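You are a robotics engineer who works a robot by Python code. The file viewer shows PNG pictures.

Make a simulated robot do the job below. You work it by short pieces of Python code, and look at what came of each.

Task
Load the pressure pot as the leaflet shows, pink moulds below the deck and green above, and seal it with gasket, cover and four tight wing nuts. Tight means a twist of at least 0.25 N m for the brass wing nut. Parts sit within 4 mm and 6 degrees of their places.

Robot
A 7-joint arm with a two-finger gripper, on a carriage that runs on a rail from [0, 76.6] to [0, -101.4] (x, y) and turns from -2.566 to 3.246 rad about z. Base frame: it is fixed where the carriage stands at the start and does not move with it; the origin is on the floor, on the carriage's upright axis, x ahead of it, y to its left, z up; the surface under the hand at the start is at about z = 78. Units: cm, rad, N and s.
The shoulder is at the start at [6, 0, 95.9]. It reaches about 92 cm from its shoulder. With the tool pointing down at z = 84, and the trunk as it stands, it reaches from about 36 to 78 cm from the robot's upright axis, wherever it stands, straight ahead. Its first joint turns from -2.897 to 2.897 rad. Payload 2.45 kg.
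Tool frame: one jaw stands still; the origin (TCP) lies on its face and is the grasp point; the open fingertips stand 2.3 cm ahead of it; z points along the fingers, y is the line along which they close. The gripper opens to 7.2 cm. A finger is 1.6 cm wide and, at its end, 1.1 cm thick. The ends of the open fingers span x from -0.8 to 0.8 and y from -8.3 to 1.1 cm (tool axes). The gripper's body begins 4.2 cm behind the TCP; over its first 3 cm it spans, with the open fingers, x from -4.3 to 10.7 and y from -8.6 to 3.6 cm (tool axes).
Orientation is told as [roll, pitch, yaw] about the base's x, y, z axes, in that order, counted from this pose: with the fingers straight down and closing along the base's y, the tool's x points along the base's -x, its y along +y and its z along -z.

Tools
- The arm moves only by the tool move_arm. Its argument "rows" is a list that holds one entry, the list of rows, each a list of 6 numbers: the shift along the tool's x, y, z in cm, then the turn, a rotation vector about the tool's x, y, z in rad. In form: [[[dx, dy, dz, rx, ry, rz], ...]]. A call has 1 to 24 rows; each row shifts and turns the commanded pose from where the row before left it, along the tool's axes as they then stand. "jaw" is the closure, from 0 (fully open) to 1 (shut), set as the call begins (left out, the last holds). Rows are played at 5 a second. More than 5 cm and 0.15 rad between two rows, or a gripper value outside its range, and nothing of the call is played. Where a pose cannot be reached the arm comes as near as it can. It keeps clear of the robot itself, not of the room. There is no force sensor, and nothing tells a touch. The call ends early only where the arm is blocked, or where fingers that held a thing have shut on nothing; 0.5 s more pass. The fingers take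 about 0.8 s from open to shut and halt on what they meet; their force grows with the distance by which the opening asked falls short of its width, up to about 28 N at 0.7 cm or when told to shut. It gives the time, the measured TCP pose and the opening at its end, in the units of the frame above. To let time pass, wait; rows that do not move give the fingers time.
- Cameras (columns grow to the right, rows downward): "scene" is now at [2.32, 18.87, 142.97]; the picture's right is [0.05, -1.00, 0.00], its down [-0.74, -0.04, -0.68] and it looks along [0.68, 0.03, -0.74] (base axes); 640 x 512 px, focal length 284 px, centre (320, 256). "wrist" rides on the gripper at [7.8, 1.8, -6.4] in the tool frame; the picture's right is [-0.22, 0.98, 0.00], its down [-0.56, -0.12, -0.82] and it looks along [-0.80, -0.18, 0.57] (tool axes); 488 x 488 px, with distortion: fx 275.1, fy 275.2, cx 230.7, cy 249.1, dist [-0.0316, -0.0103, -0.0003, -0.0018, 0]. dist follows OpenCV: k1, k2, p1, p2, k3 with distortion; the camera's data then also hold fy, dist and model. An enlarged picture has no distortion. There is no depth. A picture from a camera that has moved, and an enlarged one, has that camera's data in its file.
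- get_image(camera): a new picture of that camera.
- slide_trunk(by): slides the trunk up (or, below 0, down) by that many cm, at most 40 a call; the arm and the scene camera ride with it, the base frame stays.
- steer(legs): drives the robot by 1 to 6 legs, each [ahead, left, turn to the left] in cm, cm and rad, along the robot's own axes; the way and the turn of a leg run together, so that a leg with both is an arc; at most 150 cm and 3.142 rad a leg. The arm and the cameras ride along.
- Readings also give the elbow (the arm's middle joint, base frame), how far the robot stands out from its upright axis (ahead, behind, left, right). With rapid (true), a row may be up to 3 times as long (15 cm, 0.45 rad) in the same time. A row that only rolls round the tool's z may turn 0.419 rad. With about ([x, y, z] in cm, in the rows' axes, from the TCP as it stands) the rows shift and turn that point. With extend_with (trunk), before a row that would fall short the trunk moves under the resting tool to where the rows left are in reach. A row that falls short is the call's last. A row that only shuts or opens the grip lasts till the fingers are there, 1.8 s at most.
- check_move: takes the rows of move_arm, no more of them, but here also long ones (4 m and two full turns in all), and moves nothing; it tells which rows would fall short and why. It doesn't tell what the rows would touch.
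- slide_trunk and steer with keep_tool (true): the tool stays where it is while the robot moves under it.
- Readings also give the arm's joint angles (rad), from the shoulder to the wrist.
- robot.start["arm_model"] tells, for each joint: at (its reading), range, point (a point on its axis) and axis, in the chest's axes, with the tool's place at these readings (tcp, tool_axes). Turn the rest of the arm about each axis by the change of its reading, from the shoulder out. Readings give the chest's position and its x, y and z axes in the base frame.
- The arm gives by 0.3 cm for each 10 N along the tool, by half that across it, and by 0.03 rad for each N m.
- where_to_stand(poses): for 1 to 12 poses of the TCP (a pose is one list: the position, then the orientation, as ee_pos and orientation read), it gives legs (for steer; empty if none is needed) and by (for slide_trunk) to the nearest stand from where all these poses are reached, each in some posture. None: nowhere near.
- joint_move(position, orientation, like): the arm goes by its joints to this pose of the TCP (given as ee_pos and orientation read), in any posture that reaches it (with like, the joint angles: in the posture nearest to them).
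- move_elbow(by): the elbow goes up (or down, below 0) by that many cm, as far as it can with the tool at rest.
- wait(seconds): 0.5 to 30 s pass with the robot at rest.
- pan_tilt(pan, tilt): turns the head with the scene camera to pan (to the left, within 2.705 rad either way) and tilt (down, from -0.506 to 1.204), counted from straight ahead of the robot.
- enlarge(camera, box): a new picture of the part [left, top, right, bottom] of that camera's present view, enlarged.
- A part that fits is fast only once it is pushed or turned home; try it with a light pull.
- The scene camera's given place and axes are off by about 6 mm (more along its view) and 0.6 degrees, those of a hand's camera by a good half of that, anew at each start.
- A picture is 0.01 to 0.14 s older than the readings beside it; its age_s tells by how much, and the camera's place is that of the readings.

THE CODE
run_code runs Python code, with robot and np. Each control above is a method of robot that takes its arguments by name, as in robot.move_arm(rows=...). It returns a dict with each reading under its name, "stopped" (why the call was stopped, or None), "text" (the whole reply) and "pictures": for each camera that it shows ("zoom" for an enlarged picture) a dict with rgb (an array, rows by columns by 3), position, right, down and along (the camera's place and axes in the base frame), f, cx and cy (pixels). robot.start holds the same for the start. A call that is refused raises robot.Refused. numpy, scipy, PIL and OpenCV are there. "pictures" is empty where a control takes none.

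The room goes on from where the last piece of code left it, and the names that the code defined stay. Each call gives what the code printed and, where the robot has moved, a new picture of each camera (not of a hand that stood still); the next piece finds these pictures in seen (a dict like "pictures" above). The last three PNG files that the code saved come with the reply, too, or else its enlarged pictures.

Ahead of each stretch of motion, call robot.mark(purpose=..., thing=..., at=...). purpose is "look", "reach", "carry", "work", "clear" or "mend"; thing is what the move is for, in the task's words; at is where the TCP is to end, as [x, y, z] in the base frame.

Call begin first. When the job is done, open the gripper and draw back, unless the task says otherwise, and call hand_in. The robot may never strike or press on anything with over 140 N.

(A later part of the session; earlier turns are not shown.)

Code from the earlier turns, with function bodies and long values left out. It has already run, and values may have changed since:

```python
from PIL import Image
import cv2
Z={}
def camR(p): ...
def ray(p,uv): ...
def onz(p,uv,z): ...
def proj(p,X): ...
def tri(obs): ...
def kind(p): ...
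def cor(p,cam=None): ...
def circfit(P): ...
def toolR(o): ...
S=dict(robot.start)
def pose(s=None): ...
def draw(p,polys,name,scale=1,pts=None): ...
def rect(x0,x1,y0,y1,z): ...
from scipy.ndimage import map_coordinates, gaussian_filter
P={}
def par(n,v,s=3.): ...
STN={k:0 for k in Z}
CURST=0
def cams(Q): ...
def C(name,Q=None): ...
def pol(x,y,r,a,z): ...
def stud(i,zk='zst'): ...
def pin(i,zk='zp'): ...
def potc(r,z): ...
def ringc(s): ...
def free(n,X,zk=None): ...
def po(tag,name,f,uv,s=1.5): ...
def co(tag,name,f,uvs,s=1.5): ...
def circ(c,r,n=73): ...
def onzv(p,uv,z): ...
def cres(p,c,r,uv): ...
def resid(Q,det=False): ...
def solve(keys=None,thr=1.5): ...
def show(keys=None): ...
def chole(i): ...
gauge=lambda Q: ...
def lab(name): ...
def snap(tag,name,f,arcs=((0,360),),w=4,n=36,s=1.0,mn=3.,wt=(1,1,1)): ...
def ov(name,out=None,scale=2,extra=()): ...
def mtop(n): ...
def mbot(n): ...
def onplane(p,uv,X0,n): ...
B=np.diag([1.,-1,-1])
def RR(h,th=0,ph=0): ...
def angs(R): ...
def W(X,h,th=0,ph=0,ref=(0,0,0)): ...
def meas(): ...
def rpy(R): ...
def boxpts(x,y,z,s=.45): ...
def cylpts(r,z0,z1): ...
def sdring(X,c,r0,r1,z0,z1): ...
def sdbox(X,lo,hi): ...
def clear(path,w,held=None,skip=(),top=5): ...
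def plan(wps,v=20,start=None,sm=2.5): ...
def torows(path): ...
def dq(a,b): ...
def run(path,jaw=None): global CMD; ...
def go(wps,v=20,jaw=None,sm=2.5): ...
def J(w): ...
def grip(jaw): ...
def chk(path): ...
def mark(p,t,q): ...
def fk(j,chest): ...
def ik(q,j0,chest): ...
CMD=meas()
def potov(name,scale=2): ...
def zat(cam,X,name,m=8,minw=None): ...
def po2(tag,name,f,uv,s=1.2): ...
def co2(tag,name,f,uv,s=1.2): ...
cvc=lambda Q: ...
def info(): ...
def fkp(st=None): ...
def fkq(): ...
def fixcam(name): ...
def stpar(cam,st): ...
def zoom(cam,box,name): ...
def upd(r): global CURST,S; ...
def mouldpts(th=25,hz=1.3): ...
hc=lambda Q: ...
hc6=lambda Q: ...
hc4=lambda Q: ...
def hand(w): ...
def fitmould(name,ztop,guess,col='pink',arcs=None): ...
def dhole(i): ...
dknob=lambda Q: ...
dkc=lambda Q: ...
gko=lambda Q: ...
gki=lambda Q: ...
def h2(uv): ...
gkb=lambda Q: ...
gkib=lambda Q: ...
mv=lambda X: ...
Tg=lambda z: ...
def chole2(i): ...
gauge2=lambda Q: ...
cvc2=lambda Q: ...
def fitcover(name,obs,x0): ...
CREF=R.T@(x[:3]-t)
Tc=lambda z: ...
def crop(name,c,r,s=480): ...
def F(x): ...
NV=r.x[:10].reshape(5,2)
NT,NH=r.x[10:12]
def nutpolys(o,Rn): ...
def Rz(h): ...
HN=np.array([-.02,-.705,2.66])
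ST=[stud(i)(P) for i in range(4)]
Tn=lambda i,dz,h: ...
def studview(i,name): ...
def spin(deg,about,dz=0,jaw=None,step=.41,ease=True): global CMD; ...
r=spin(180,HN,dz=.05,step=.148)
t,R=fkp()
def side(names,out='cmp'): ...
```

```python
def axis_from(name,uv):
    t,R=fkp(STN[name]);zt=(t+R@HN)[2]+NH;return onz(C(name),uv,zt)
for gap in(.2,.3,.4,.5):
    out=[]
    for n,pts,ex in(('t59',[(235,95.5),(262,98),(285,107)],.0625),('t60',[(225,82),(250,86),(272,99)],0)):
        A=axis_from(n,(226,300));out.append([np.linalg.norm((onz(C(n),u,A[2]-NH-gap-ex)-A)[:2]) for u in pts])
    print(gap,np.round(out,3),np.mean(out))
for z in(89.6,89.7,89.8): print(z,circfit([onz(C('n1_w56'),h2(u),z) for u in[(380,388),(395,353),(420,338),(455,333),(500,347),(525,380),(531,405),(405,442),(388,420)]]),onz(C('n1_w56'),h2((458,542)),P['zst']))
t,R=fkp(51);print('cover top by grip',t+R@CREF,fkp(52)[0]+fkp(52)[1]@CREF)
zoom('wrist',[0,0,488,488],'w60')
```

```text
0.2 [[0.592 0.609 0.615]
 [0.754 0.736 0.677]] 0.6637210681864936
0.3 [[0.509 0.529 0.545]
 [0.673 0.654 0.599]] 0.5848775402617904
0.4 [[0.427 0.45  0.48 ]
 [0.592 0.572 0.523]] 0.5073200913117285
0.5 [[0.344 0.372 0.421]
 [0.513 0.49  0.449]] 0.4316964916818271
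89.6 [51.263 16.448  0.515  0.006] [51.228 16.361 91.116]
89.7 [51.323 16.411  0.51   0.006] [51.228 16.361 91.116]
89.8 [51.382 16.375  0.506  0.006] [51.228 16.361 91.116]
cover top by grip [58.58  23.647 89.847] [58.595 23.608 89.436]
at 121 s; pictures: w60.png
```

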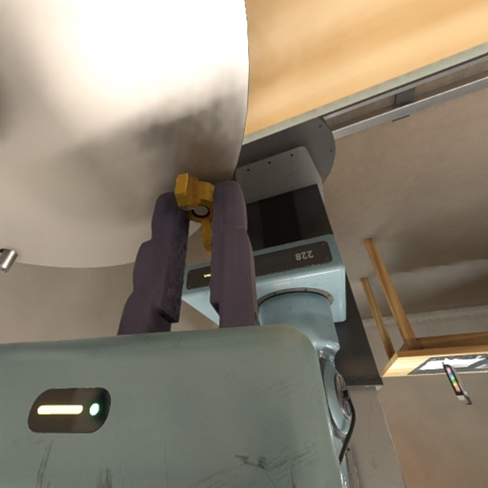

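```python
def wing_edges():
    E=[]
    for sd in(1,-1):
        for k in range(3): E.append(([NV[k,0],sd*NT/2,NV[k,1]],[NV[k+1,0],sd*NT/2,NV[k+1,1]]))
    for k in range(3): E.append(([NV[k,0],NT/2,NV[k,1]],[NV[k,0],-NT/2,NV[k,1]]))
    A=[];D=[]
    for a,b in E:
        a=np.array(a);b=np.array(b);m=max(3,int(np.linalg.norm(b-a)/.07))
        for s in np.linspace(.12,.88,m): A.append(a+s*(b-a));D.append((b-a)/np.linalg.norm(b-a))
    return np.array(A),np.array(D)
WE,WD=wing_edges()
def grads(name,sg=1.5):
    L=cv2.cvtColor(Z[name]['rgb'],cv2.COLOR_RGB2LAB).astype(float)
    return gaussian_filter(L,(sg,sg,0),order=(0,1,0)),gaussian_filter(L,(sg,sg,0),order=(1,0,0))
def escore(p,g,A,D):
    u=proj(p,A);d=proj(p,A+.01*D)-u;d/=np.linalg.norm(d,axis=1)[:,None]+1e-9
    v=sum((map_coordinates(g[0][...,k],u.T[::-1],order=1)*d[:,1]-map_coordinates(g[1][...,k],u.T[::-1],order=1)*d[:,0])**2 for k in range(3))
    return np.mean(np.tanh(np.sqrt(v)/4))
from scipy.optimize import minimize
def inhand(tag=None,hn0=None):
    hn0=HN if hn0 is None else hn0
    n=f't{CURST}';zoom('wrist',[145,135,265,255],n);p=C(n);t,R=fkp();g=grads(n,2.)
    def sc(x): 
        Rn=R@B@Rz(x[0]);return escore(p,g,WE@Rn.T+t+R@(hn0+[0,0,x[1]]),WD@Rn.T)
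    best=max(((sc([a,z]),a,z) for a in np.arange(-40,40.1,1.) for z in np.arange(-.3,.31,.04)))
    r=minimize(lambda x:-sc([x[0],x[1]/25]),[best[1],best[2]*25],method='Nelder-Mead',options=dict(xatol=.05,fatol=1e-4,initial_simplex=np.array([best[1],best[2]*25])+[[0,0],[.5,0],[0,.5]]))
    a,z=r.x[0],r.x[1]/25
    draw(p,nutpolys(t+R@(hn0+[0,0,z]),R@B@Rz(a)),n,1)
    print('   wing lag %.1f dz %.2f score %.2f nut'%(a,z,-r.fun),(t+R@(hn0+[0,0,z])).round(2));return a
def axis(): return CMD[:3]+RR(*CMD[3:])@HN
def regrip(back=360,dz=0,lead=0):
    global CMD
    grip(J(3.0 if lead==0 else 3.4))
    ay=np.r_[RR(*CMD[3:])[:,1],0,0,0];A=axis()+[0,0,dz]
    p1=plan([CMD+.3*ay+[0,0,.4,0,0,0],CMD+.3*ay+[0,0,2.5,0,0,0]],[5,12],sm=1)
    a=np.radians(back+lead);n=int(np.ceil(a/.415));roll=[[0,0,0,0,0,float(-a/n)]]*n
    q=p1[-1]+[0,0,0,back+lead,0,0];Gq=W(A,q[3],ref=HN);ay=np.r_[RR(*Gq[3:])[:,1],0,0,0]
    p2=plan([Gq+.3*ay+[0,0,2.2,0,0,0],Gq+.3*ay+[0,0,.4,0,0,0],Gq+.06*ay],[5,10,3],start=q,sm=1)
    rows=torows(p1)+roll+torows(p2);assert len(rows)<=24,len(rows)
    r=robot.move_arm(rows=[rows]);CMD=p2[-1].copy();upd(r);assert not r['stopped'] and dq(fkq(),CMD)[2]<.4
    grip(1);assert 1.3<S['width']<1.6
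inhand()
mark('work','wing nut',Tn(2,-1.3,350))
regrip(360,dz=.08);inhand()
```

```text
wing lag 1.2 dz -0.04 score 0.90 nut [51.33 16.36 90.19]
st 61 cmd [ 51.12  15.73  92.52 -10.     0.     0.  ] fk-cmd [ 0.11 -0.14  0.33 -0.61 -0.07 -0.15] ee-cmd [ 0.08 -0.05  0.41 -0.58 -0.   -0.17] 
   w 3.03 j [-0.25   0.442 -0.393  1.951 -0.016  0.925  2.812] chest [0.04, 18.17, 96.09] stop None
st 62 cmd [ 51.11  15.67  92.6  350.     0.     0.  ] fk-cmd [-0.01 -0.04  0.3  -0.13  0.12 -0.15] ee-cmd [ 0.01 -0.06  0.43 -0.12  0.23 -0.17] 
   w 3.03 j [ 0.768  0.611  0.995  1.957 -0.942  1.089 -2.702] chest [-0.03, 18.14, 96.08] stop None
st 63 cmd [ 51.11  15.67  92.6  350.     0.     0.  ] fk-cmd [ 0.03  0.02  0.25 -0.08  0.1   0.3 ] ee-cmd [-0.05 -0.    0.2  -0.29 -0.06  0.29] 
   w 1.42 j [ 0.771  0.614  0.998  1.957 -0.937  1.084 -2.704] chest [-0.02, 18.15, 96.08] stop None
   wing lag 2.1 dz 0.09 score 0.86 nut [51.25 16.41 90.1 ]
at 128 s; pictures: scene, wrist, t60.png, t63.png
```

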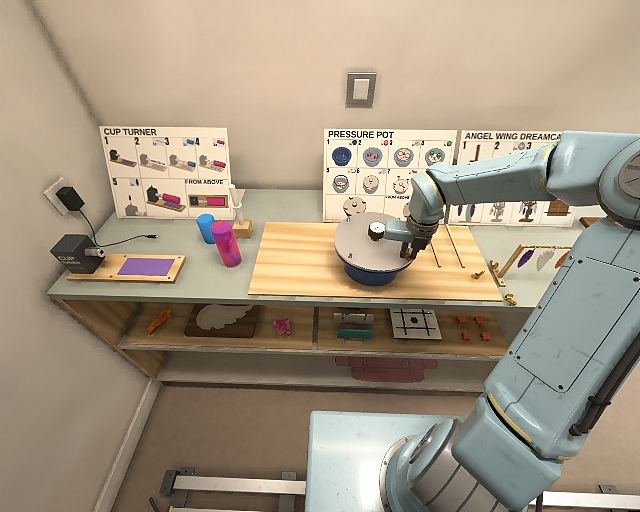

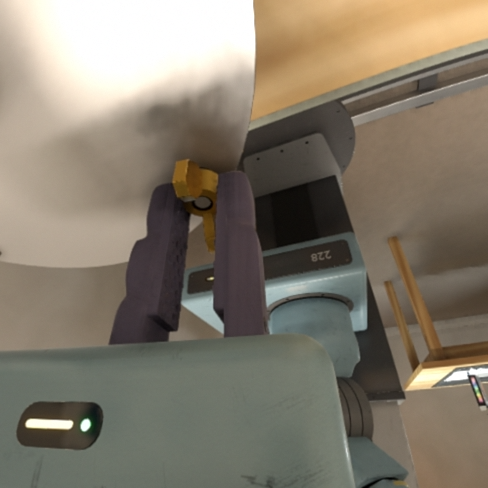

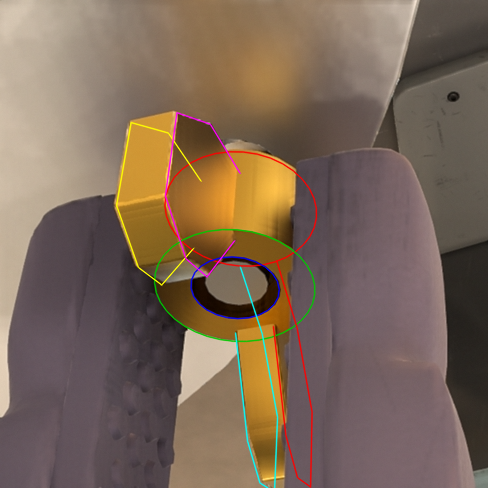

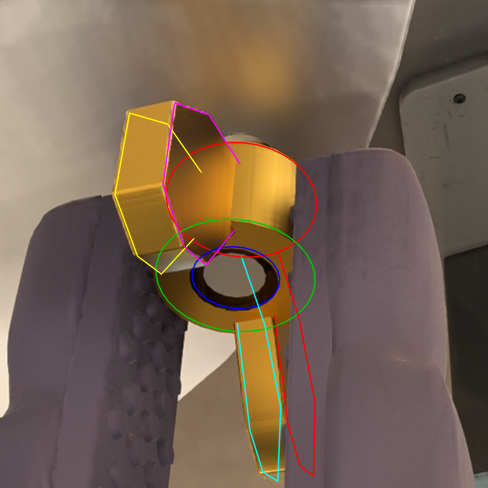

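```python
AX=np.array([51.23,16.41])
def axis(): return np.r_[AX,(CMD[:3]+RR(*CMD[3:])@HN)[2]]
def turn(deg,lag0):
    spin(deg,HN,dz=.125*deg/360,step=.148,ease=deg>60);a=inhand();return a
a=turn(180,2);assert a<8
a=turn(180,2)
zoom('wrist',[165,155,247,237],'u65')
```

```text
st 64 cmd [ 51.32  17.07  92.53 170.     0.     0.  ] fk-cmd [ 0.08 -0.03  0.3  -0.3  -0.14 -0.35] ee-cmd [ 0.1   0.02  0.39 -0.26 -0.23 -0.29] 
   w 1.42 j [ 0.25   0.431  0.291  1.95  -0.403  0.909  0.072] chest [-0.01, 18.17, 96.03] stop None
   wing lag 4.0 dz 0.06 score 0.92 nut [51.3  16.36 90.11]
st 65 cmd [ 51.11  15.67  92.47 -10.     0.     0.  ] fk-cmd [ 0.03 -0.    0.29 -0.04 -0.13  0.05] ee-cmd [ 0.06 -0.04  0.3  -0.23 -0.11 -0.06] 
   w 1.42 j [-0.321  0.456 -0.487  1.955  0.045  0.935  2.74 ] chest [-0.01, 18.15, 96.03] stop None
   wing lag 6.6 dz 0.09 score 0.86 nut [51.24 16.37 90.01]
at 137 s; pictures: scene, wrist, t64.png, t65.png, u65.png
```

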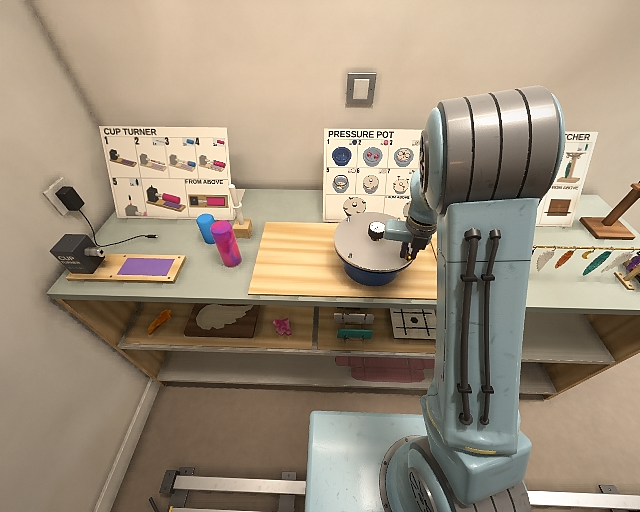

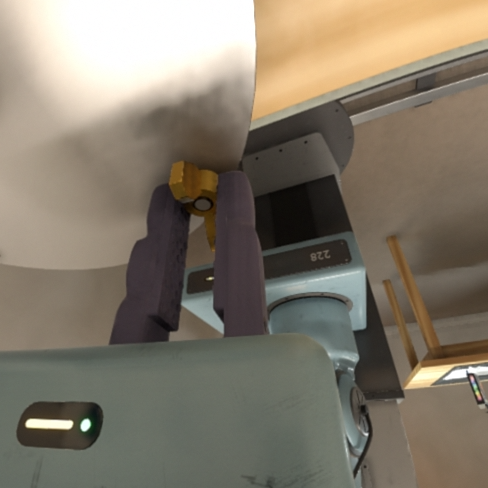

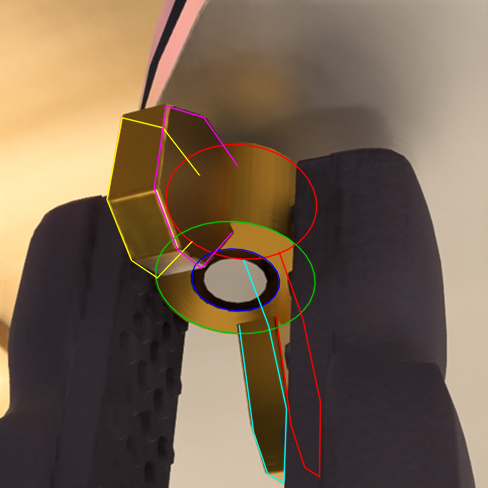

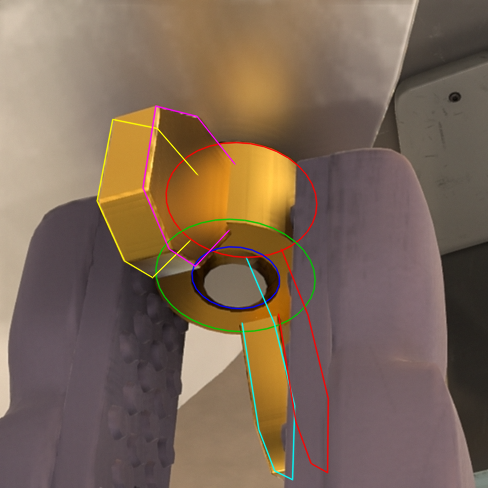

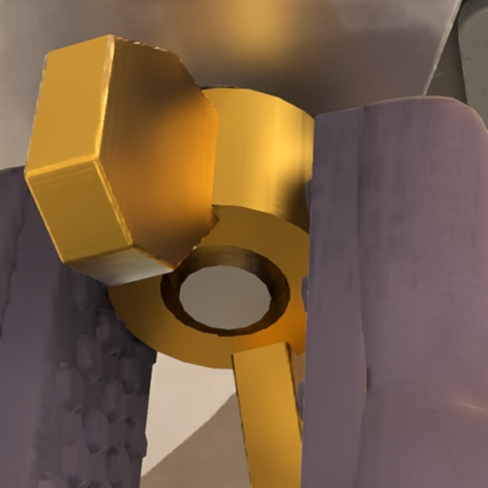

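```python
regrip(360+6,dz=-.03);a=inhand()
a=turn(180,2);assert a<8
a=turn(180,2)
zoom('wrist',[165,155,247,237],'u70')
```

```text
st 66 cmd [ 51.11  15.67  92.47 -10.     0.     0.  ] fk-cmd [ 0.06 -0.1   0.35 -0.18 -0.1  -0.08] ee-cmd [ 0.09 -0.03  0.39 -0.23  0.   -0.06] 
   w 3.03 j [-0.321  0.456 -0.489  1.953  0.042  0.937  2.742] chest [-0.02, 18.14, 96.04] stop None
st 67 cmd [ 51.2   15.65  92.44 356.     0.     0.  ] fk-cmd [-0.01 -0.02  0.47  0.08  0.2  -0.02] ee-cmd [-0.03 -0.02  0.46  0.01  0.17 -0.11] 
   w 3.03 j [ 0.716  0.571  0.906  1.955 -0.859  1.045 -2.862] chest [-0.0, 18.08, 95.86] stop None
Traceback (most recent call last):
  File "code64", line 2, in <module>
    regrip(360+6,dz=-.03);a=inhand()
    ~~~~~~^^^^^^^^^^^^^^^
  File "code62", line 41, in regrip
    r=robot.move_arm(rows=[rows]);CMD=p2[-1].copy();upd(r);assert not r['stopped'] and dq(fkq(),CMD)[2]<.4
                                                                  ^^^^^^^^^^^^^^^^^^^^^^^^^^^^^^^^^^^^^^^^
AssertionError
at 143 s; pictures: scene, wrist
```

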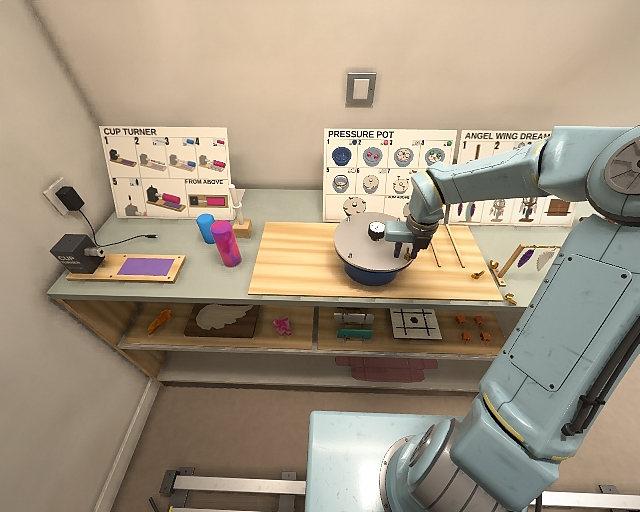

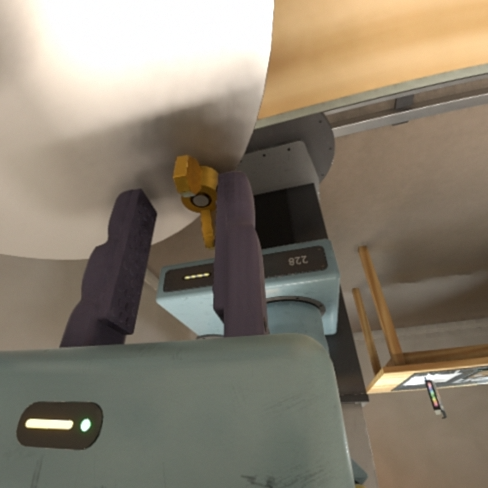

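```python
go([CMD+[.02,.05,-.25,0,0,0]],3,sm=.5);assert dq(fkq(),CMD)[2]<.62
grip(1);assert 1.3<S['width']<1.6
a=inhand()
a=turn(180,2);assert a<8
a=turn(180,2)
zoom('wrist',[165,155,247,237],'u71')
```

```text
st 68 cmd [ 51.22  15.7   92.19 356.     0.     0.  ] fk-cmd [ 0.04 -0.04  0.54  0.05  0.23 -0.19] ee-cmd [-0.02 -0.17  0.43 -0.04  0.17 -0.11] 
   w 3.03 j [ 0.71   0.574  0.901  1.955 -0.864  1.042 -2.855] chest [0.01, 18.06, 95.86] stop None
st 69 cmd [ 51.22  15.7   92.19 356.     0.     0.  ] fk-cmd [ 0.01  0.02  0.39  0.02  0.14 -0.24] ee-cmd [ 0.12 -0.07  0.37 -0.04  0.17 -0.23] 
   w 1.43 j [ 0.707  0.576  0.899  1.957 -0.866  1.04  -2.85 ] chest [0.01, 18.07, 95.86] stop None
   wing lag -0.6 dz -0.11 score 0.93 nut [51.26 16.41 90.03]
st 70 cmd [ 51.28  17.1   92.13 176.     0.     0.  ] fk-cmd [ 0.09 -0.06  0.43  0.28 -0.1   0.03] ee-cmd [ 0.13 -0.    0.42  0.16 -0.11  0.  ] 
   w 1.43 j [ 0.175  0.428  0.197  1.953 -0.354  0.897 -0.082] chest [0.01, 18.09, 95.83] stop None
   wing lag -0.7 dz -0.12 score 0.91 nut [51.35 16.34 90.02]
st 71 cmd [51.22 15.7  92.07 -4.    0.    0.  ] fk-cmd [ 0.03 -0.13  0.44  0.06 -0.21 -0.07] ee-cmd [ 0.12  0.01  0.4   0.13 -0.11  0.  ] 
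   w 1.43 j [-0.41   0.489 -0.613  1.953  0.124  0.955  2.546] chest [0.02, 18.09, 95.87] stop None
   wing lag -0.3 dz -0.10 score 0.89 nut [51.26 16.26 89.94]
at 154 s; pictures: scene, wrist, t70.png, t71.png, u71.png
```

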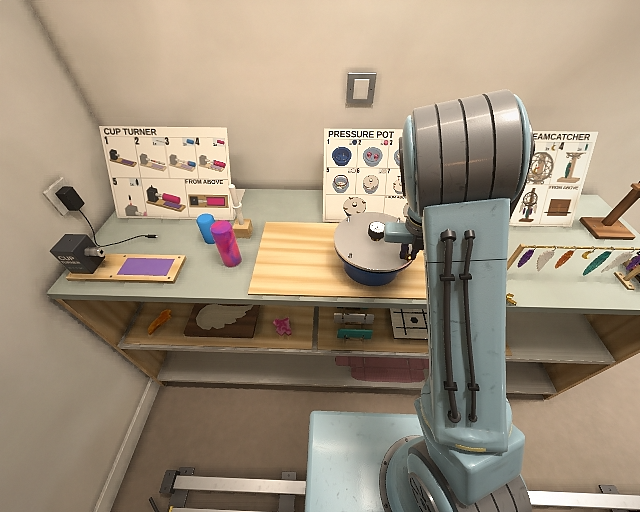

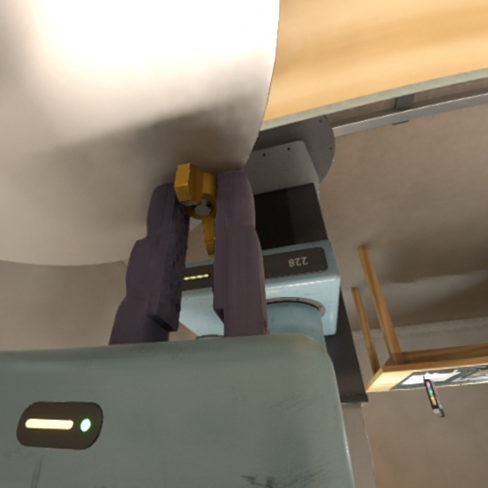

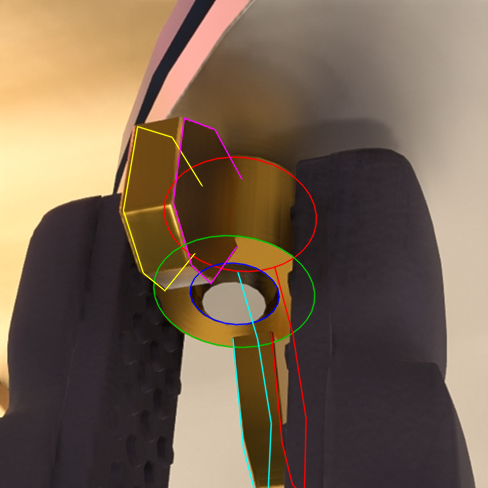

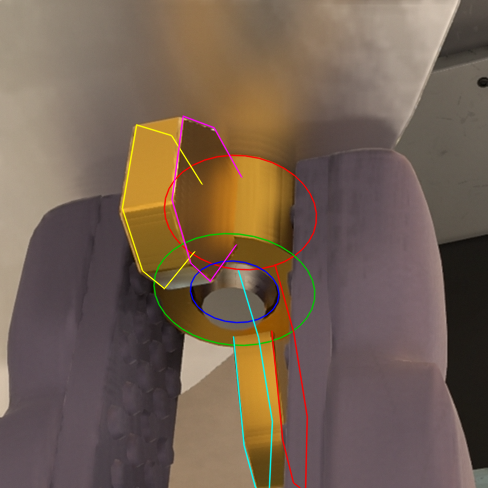

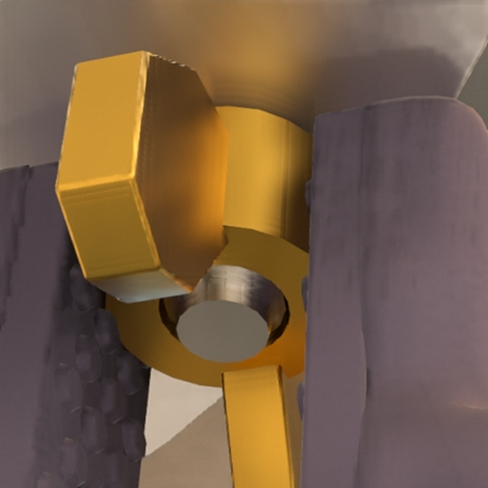

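```python
def regrip(back=360,znut=None,w=3.0):
    global CMD
    grip(J(w))
    CMD[2]=fkq()[2]-.1
    ay=np.r_[RR(*CMD[3:])[:,1],0,0,0];A=np.r_[AX,znut-.15]
    p1=plan([CMD+.3*ay+[0,0,.4,0,0,0],CMD+.3*ay+[0,0,2.5,0,0,0]],[5,12],sm=1)
    a=np.radians(back);n=int(np.ceil(a/.415));roll=[[0,0,0,0,0,float(-a/n)]]*n
    q=p1[-1]+[0,0,0,back,0,0];Gq=W(A,q[3],ref=HN);ay=np.r_[RR(*Gq[3:])[:,1],0,0,0]
    p2=plan([Gq+.3*ay+[0,0,2.2,0,0,0],Gq+.3*ay+[0,0,.4,0,0,0],Gq+.02*ay],[5,10,3],start=q,sm=1)
    rows=torows(p1)+roll+torows(p2);assert len(rows)<=24,len(rows)
    r=robot.move_arm(rows=[rows]);CMD=p2[-1].copy();upd(r);assert not r['stopped'] and dq(fkq(),CMD)[2]<.45
    grip(1);assert 1.3<S['width']<1.6
regrip(372,89.94);a0=inhand();tot=0
for d in(200,40,40,40,40,40,40):
    a=turn(d,0);tot+=d;print('turned',tot)
    if a>a0+4 or a>-6: break
    a0=a
zoom('wrist',[165,155,247,237],'u80')
```

```text
st 72 cmd [51.22 15.7  92.07 -4.    0.    0.  ] fk-cmd [ 0.06 -0.09  0.58  0.12  0.39 -0.  ] ee-cmd [ 0.06 -0.06  0.61  0.07  0.23  0.06] 
   w 3.03 j [-0.412  0.483 -0.613  1.957  0.129  0.944  2.548] chest [0.01, 18.08, 95.87] stop None
st 73 cmd [ 51.35  15.69  92.45 368.     0.     0.  ] fk-cmd [ 0.03 -0.08  0.07  0.2   0.05  0.04] ee-cmd [ 0.11 -0.04  0.05  0.17 -0.   -0.06] 
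   w 3.03 j [ 0.831  0.698  1.122  1.951 -1.08   1.168 -2.948] chest [0.01, 18.09, 95.83] stop None
st 74 cmd [ 51.35  15.69  92.45 368.     0.     0.  ] fk-cmd [ 0.03 -0.08  0.07  0.09  0.05  0.04] ee-cmd [ 0.11  0.01  0.04  0.17 -0.   -0.06] 
   w 1.43 j [ 0.831  0.698  1.122  1.951 -1.08   1.168 -2.946] chest [0.01, 18.1, 95.83] stop None
   wing lag -11.7 dz -0.02 score 0.91 nut [51.27 16.31 89.88]
Traceback (most recent call last):
  File "code66", line 16, in <module>
    a=turn(d,0);tot+=d;print('turned',tot)
  File "code63", line 5, in turn
    spin(deg,HN,dz=.125*deg/360,step=.148,ease=deg>60);a=inhand();return a
    ~~~~^^^^^^^^^^^^^^^^^^^^^^^^^^^^^^^^^^^^^^^^^^^^^^
  File "code58", line 7, in spin
    r=robot.move_arm(rows=[rows],about=[float(about[0]),float(about[1]),0.],**({} if jaw is None else {'jaw':float(jaw)}))
Refused: the rows must be a list of 1 to 24 entries
at 161 s; pictures: scene, wrist, t74.png
```

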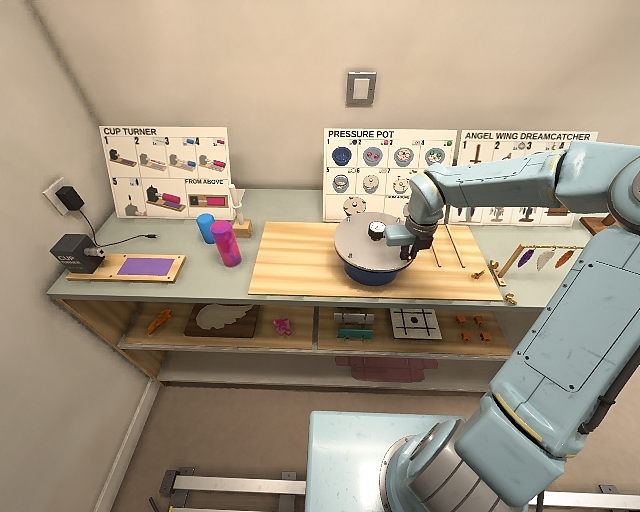

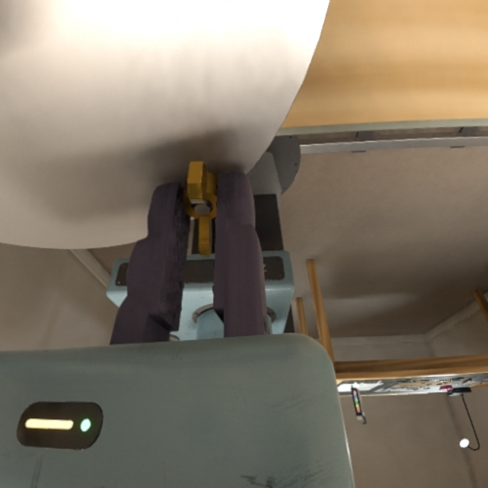

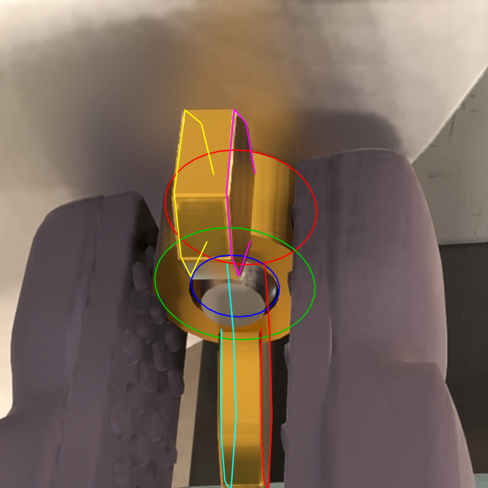

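```python
tot=0
for d in(190,40,40,40,40,40,40):
    a=turn(d,0);tot+=d;print('turned',tot)
    if a>a0+4 or a>-6: break
    a0=a
zoom('wrist',[165,155,247,237],'u80')
```

```text
st 75 cmd [ 51.24  17.1   92.38 178.     0.     0.  ] fk-cmd [ 0.09 -0.09  0.01  0.2  -0.17 -0.32] ee-cmd [ 0.21  0.13  0.13  0.22 -0.23 -0.34] 
   w 1.43 j [ 0.365  0.456  0.442  1.957 -0.503  0.911  0.016] chest [0.04, 18.11, 95.87] stop None
   wing lag -14.8 dz -0.06 score 0.88 nut [51.33 16.32 89.78]
turned 190
st 76 cmd [ 51.69  16.93  92.37 138.     0.     0.  ] fk-cmd [ 0.1  -0.02  0.07  0.57 -0.24 -0.33] ee-cmd [ 0.15 -0.11 -0.01  0.29 -0.11 -0.23] 
   w 1.43 j [ 0.244  0.443  0.283  1.943 -0.407  0.899  0.621] chest [0.03, 18.08, 95.89] stop None
   wing lag -15.0 dz -0.06 score 0.86 nut [51.35 16.37 89.84]
turned 230
st 77 cmd [51.93 16.51 92.36 98.    0.    0.  ] fk-cmd [ 0.02 -0.07  0.01  0.16 -0.16 -0.02] ee-cmd [-0.01 -0.02  0.12  0.12 -0.23 -0.17] 
   w 1.43 j [ 0.106  0.438  0.093  1.934 -0.297  0.899  1.213] chest [0.03, 18.08, 95.89] stop None
   wing lag -15.1 dz -0.05 score 0.97 nut [51.26 16.31 89.76]
turned 270
st 78 cmd [51.84 16.03 92.34 58.    0.    0.  ] fk-cmd [ 0.01 -0.09  0.02  0.32  0.05  0.08] ee-cmd [ 0.03  0.01  0.1   0.3  -0.06  0.11] 
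   w 1.43 j [ 0.005  0.436 -0.054  1.936 -0.202  0.899  1.808] chest [0.02, 18.08, 95.89] stop None
   wing lag -16.1 dz -0.04 score 0.91 nut [51.24 16.3  89.75]
turned 310
st 79 cmd [51.47 15.73 92.33 18.    0.    0.  ] fk-cmd [ 0.   -0.05  0.    0.32  0.1  -0.08] ee-cmd [-0.04 -0.02  0.02  0.2   0.11  0.  ] 
   w 1.43 j [-0.14   0.438 -0.248  1.951 -0.086  0.895  2.393] chest [0.02, 18.1, 95.89] stop None
   wing lag -15.8 dz -0.03 score 0.83 nut [51.23 16.34 89.7 ]
turned 350
st 80 cmd [ 50.99  15.73  92.31 -22.     0.     0.  ] fk-cmd [ 0.07 -0.11  0.09  0.37 -0.3  -0.01] ee-cmd [ 0.02 -0.01  0.09  0.48 -0.34  0.06] 
   w 1.42 j [-0.326  0.463 -0.496  1.96   0.058  0.929  2.932] chest [0.01, 18.08, 95.85] stop None
   wing lag -7.0 dz -0.08 score 0.90 nut [51.28 16.29 89.83]
turned 390
at 173 s; pictures: scene, wrist, t79.png, t80.png, u80.png
```

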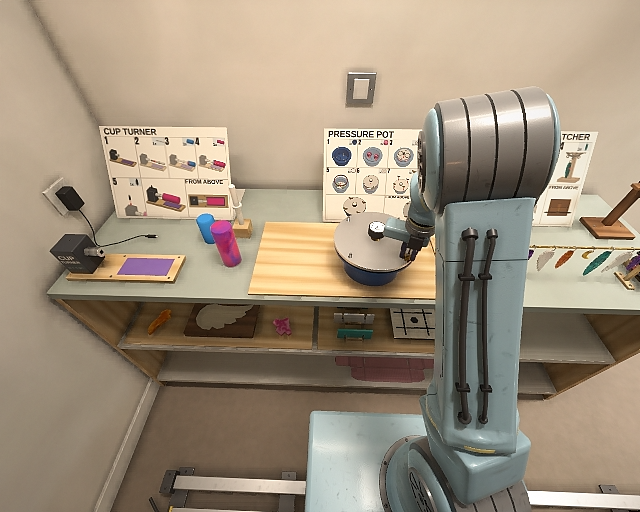

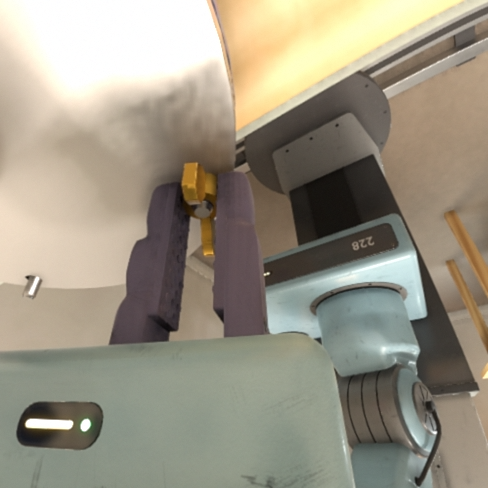

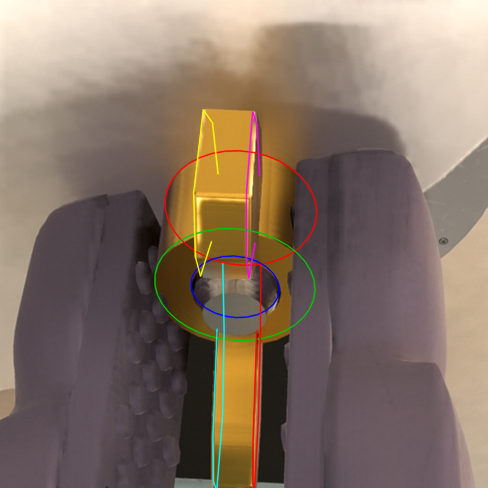

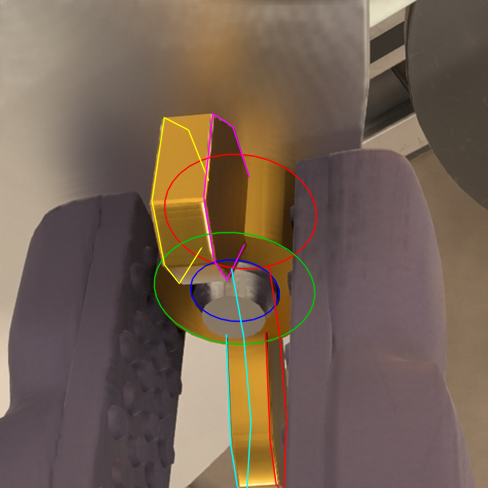

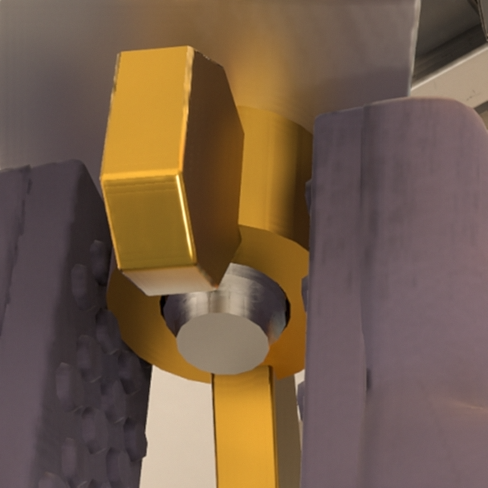

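```python
def tstep(d):
    spin(d,HN,step=.1,ease=False);a=inhand();e=dq(fkq(),CMD)[3];print('   nut heading %.1f  give %.2f deg (ee %.2f)'%(CMD[3]+e+a,e,dq(meas(),CMD)[3]));return a,e
print('nut heading before',-22+.37-7)
a,e=tstep(30)
```

```text
nut heading before -28.63
st 81 cmd [ 50.69  15.94  92.31 -52.     0.     0.  ] fk-cmd [ 0.16 -0.08  0.26  0.3   0.13  0.32] ee-cmd [ 0.07 -0.01  0.19  0.34  0.06  0.17] 
   w 1.36 j [-0.71   0.651 -1.07   1.972  0.414  1.114  3.019] chest [0.02, 18.1, 95.86] stop None
   wing lag 20.4 dz -0.04 score 0.86 nut [51.41 16.32 89.96]
   nut heading -31.3  give 0.30 deg (ee 0.34)
at 174 s; pictures: scene, wrist, t81.png
```

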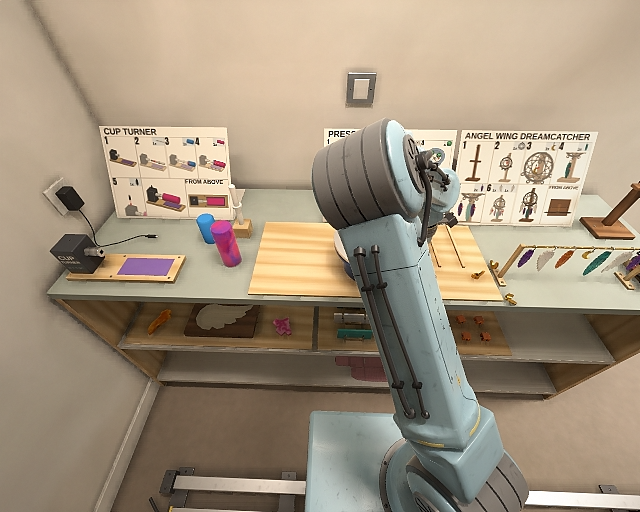

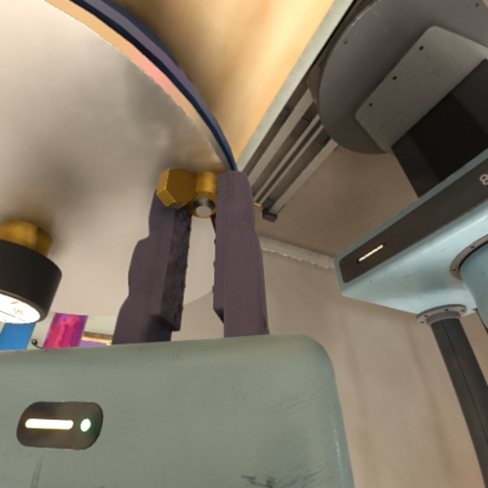

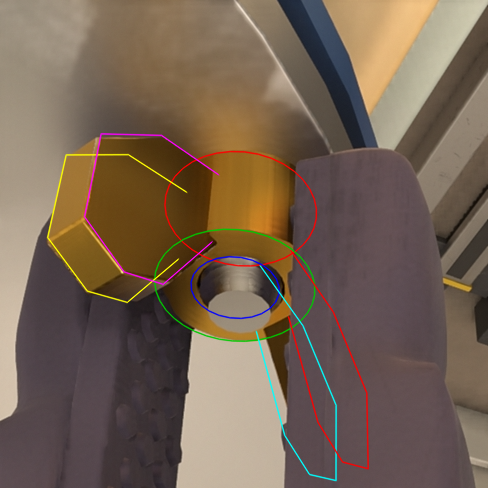

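```python
for d in(9,3,3):
    a,e=tstep(d)
    if e>.9: break
```

```text
st 82 cmd [ 50.63  16.03  92.31 -61.     0.     0.  ] fk-cmd [ 0.15 -0.08  0.25  0.56 -0.18  0.18] ee-cmd [ 0.11 -0.1   0.14  0.46 -0.23  0.17] 
   w 1.36 j [-0.785  0.759 -1.232  1.972  0.503  1.243  3.011] chest [0.01, 18.07, 95.81] stop None
   wing lag 23.3 dz -0.08 score 0.86 nut [51.38 16.33 89.98]
   nut heading -37.1  give 0.56 deg (ee 0.46)
st 83 cmd [ 50.61  16.06  92.31 -64.     0.     0.  ] fk-cmd [ 0.15 -0.1   0.23  0.7  -0.21  0.11] ee-cmd [ 0.11 -0.1   0.14  0.65 -0.17  0.11] 
   w 1.36 j [-0.803  0.798 -1.281  1.972  0.527  1.29   3.009] chest [0.01, 18.09, 95.82] stop None
   wing lag 23.8 dz -0.08 score 0.85 nut [51.38 16.31 89.97]
   nut heading -39.5  give 0.70 deg (ee 0.65)
st 84 cmd [ 50.59  16.1   92.31 -67.     0.     0.  ] fk-cmd [ 0.1  -0.06  0.23  0.61 -0.18  0.04] ee-cmd [ 0.13 -0.02  0.25  0.45 -0.17  0.11] 
   w 1.4 j [-0.822  0.841 -1.333  1.974  0.55   1.342  3.009] chest [0.01, 18.09, 95.82] stop None
   wing lag 26.6 dz -0.04 score 0.85 nut [51.33 16.34 89.93]
   nut heading -39.8  give 0.61 deg (ee 0.45)
at 177 s; pictures: scene, wrist, t82.png, t83.png, t84.png
```

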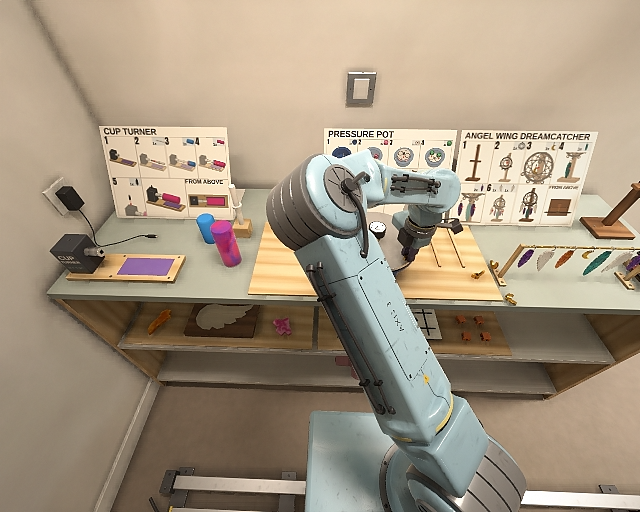

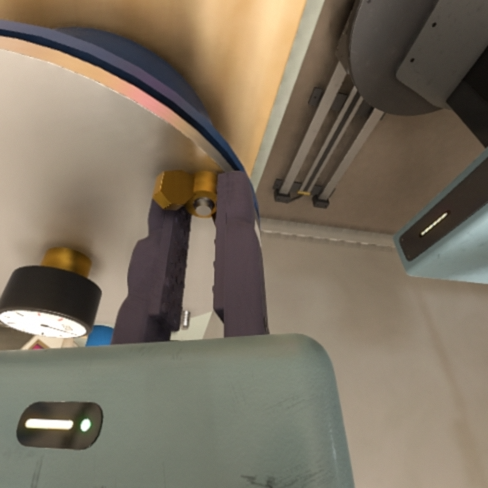

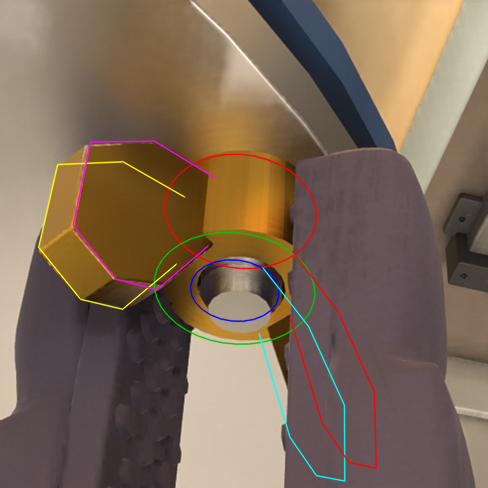

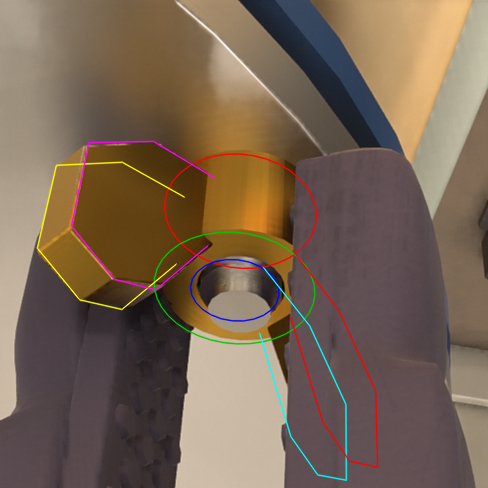

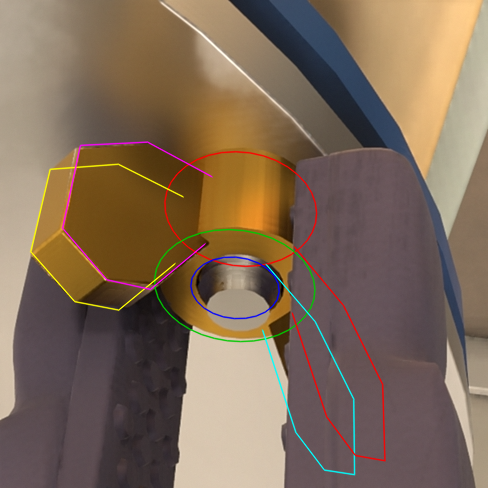

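```python
for d in(4,3,3):
    a,e=tstep(d)
    if e>1.05 or S['width']>1.6: break
n=f'chk{CURST}';zoom('wrist',[0,60,340,400],n);ov(n,extra=[circ(s,.3) for s in ST if (s-C(n)['position'])@C(n)['along']>3]+[circ((P['px']+.08,P['py']+.05,89.72),P['Rcv'])[22:55]],scale=2)
```

```text
st 85 cmd [ 50.57  16.14  92.31 -71.     0.     0.  ] fk-cmd [ 0.06 -0.13  0.2   1.09 -0.15  0.08] ee-cmd [ 0.11 -0.01  0.25  0.89 -0.17  0.11] 
   w 1.4 j [-0.838  0.895 -1.393  1.977  0.576  1.408  3.002] chest [0.03, 18.11, 95.89] stop None
   wing lag 29.2 dz 0.00 score 0.87 nut [51.29 16.28 89.85]
   nut heading -40.7  give 1.09 deg (ee 0.89)
at 177 s; pictures: scene, wrist, t85.png, chk85.png, chk85_o.png
```

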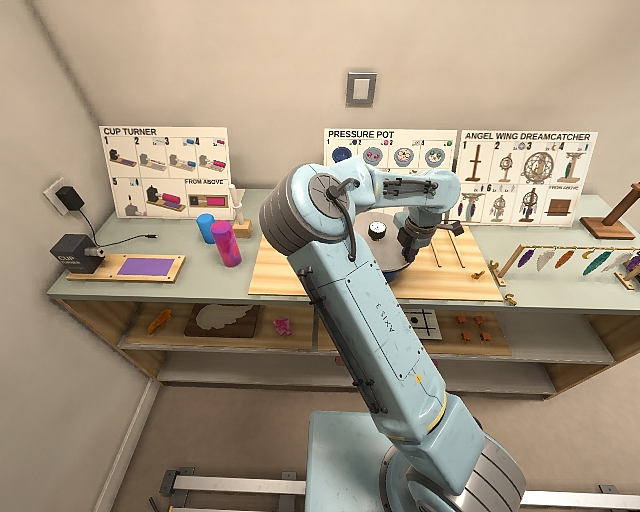

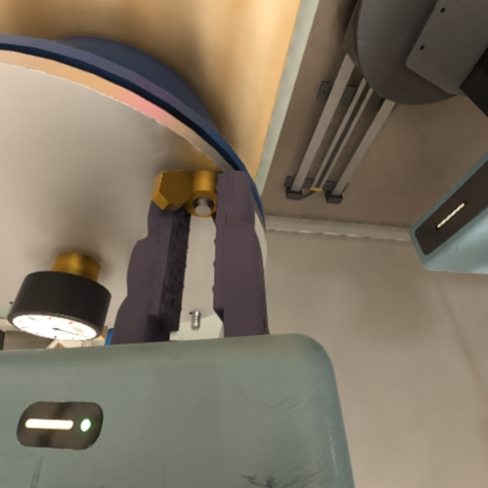

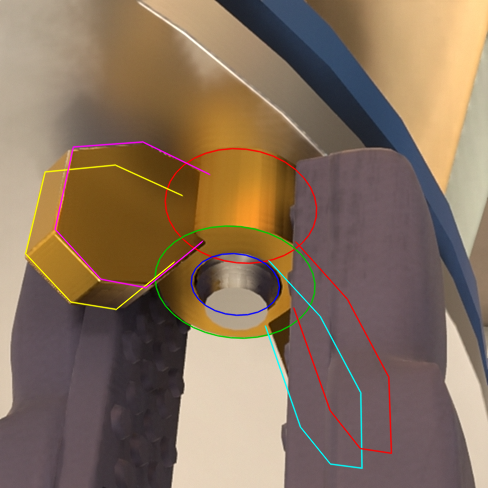

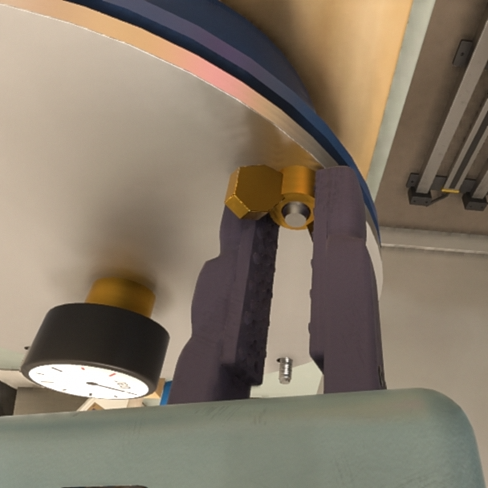

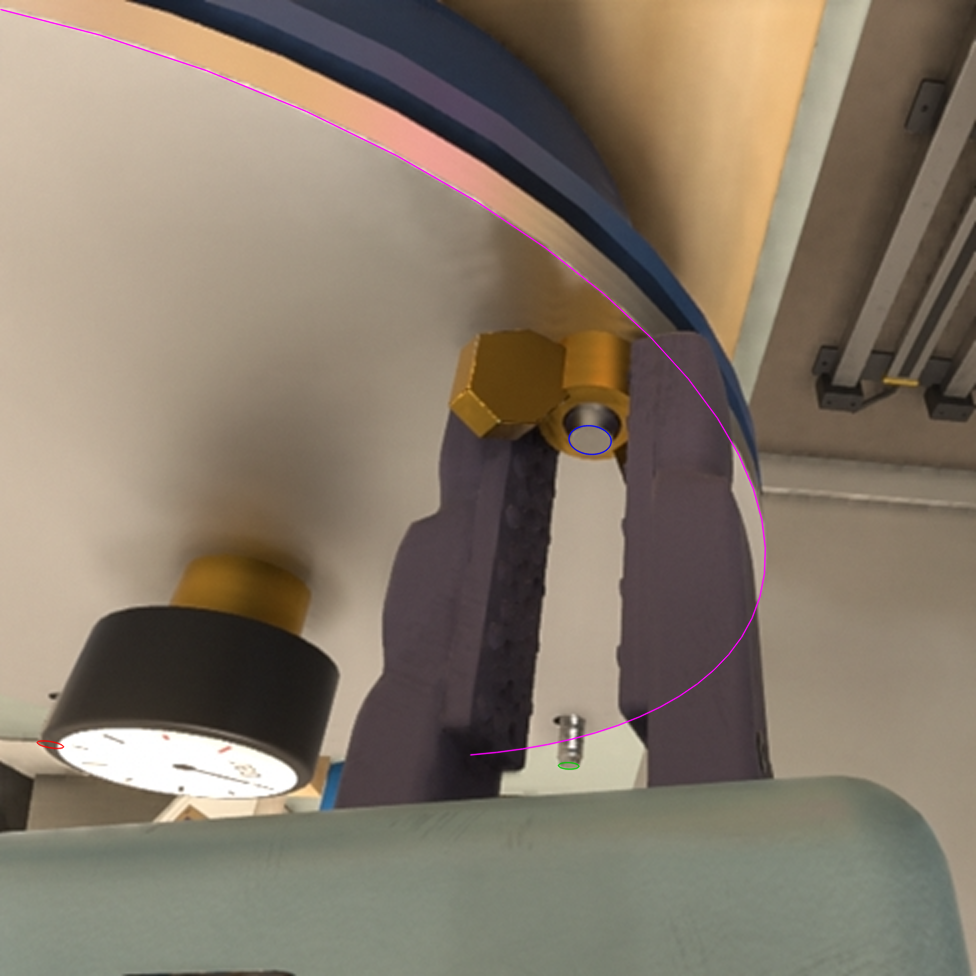

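```python
a,e=tstep(2)
h1=fkq()[3];m1=meas()[3]
mark('clear','wing nut',CMD+[0,0,5,0,0,0]);grip(J(3.2))
print('spring-back deg',h1-fkq()[3],m1-meas()[3],'Nm',np.radians(h1-fkq()[3])/.03);inhand()
```

```text
st 86 cmd [ 50.56  16.16  92.31 -73.     0.     0.  ] fk-cmd [ 0.06 -0.09  0.28  0.86 -0.24  0.06] ee-cmd [ 0.13 -0.04  0.25  1.   -0.23  0.11] 
   w 1.4 j [-0.846  0.927 -1.428  1.976  0.585  1.454  3.002] chest [-0.01, 18.12, 95.85] stop None
   wing lag 29.5 dz 0.00 score 0.85 nut [51.29 16.32 89.93]
   nut heading -42.6  give 0.86 deg (ee 1.00)
st 87 cmd [ 50.56  16.16  92.31 -73.     0.     0.  ] fk-cmd [ 0.05 -0.08  0.25  0.45 -0.29  0.  ] ee-cmd [ 0.09 -0.07  0.26  0.26 -0.29  0.  ] 
   w 3.2 j [-0.846  0.929 -1.429  1.976  0.585  1.457  3.007] chest [-0.03, 18.11, 95.87] stop None
spring-back deg 0.4070627006430527 0.7448451336700828 Nm 0.23681947960937696
   wing lag 33.2 dz 0.02 score 0.87 nut [51.27 16.33 89.88]
at 178 s; pictures: scene, wrist, t86.png, t87.png
```

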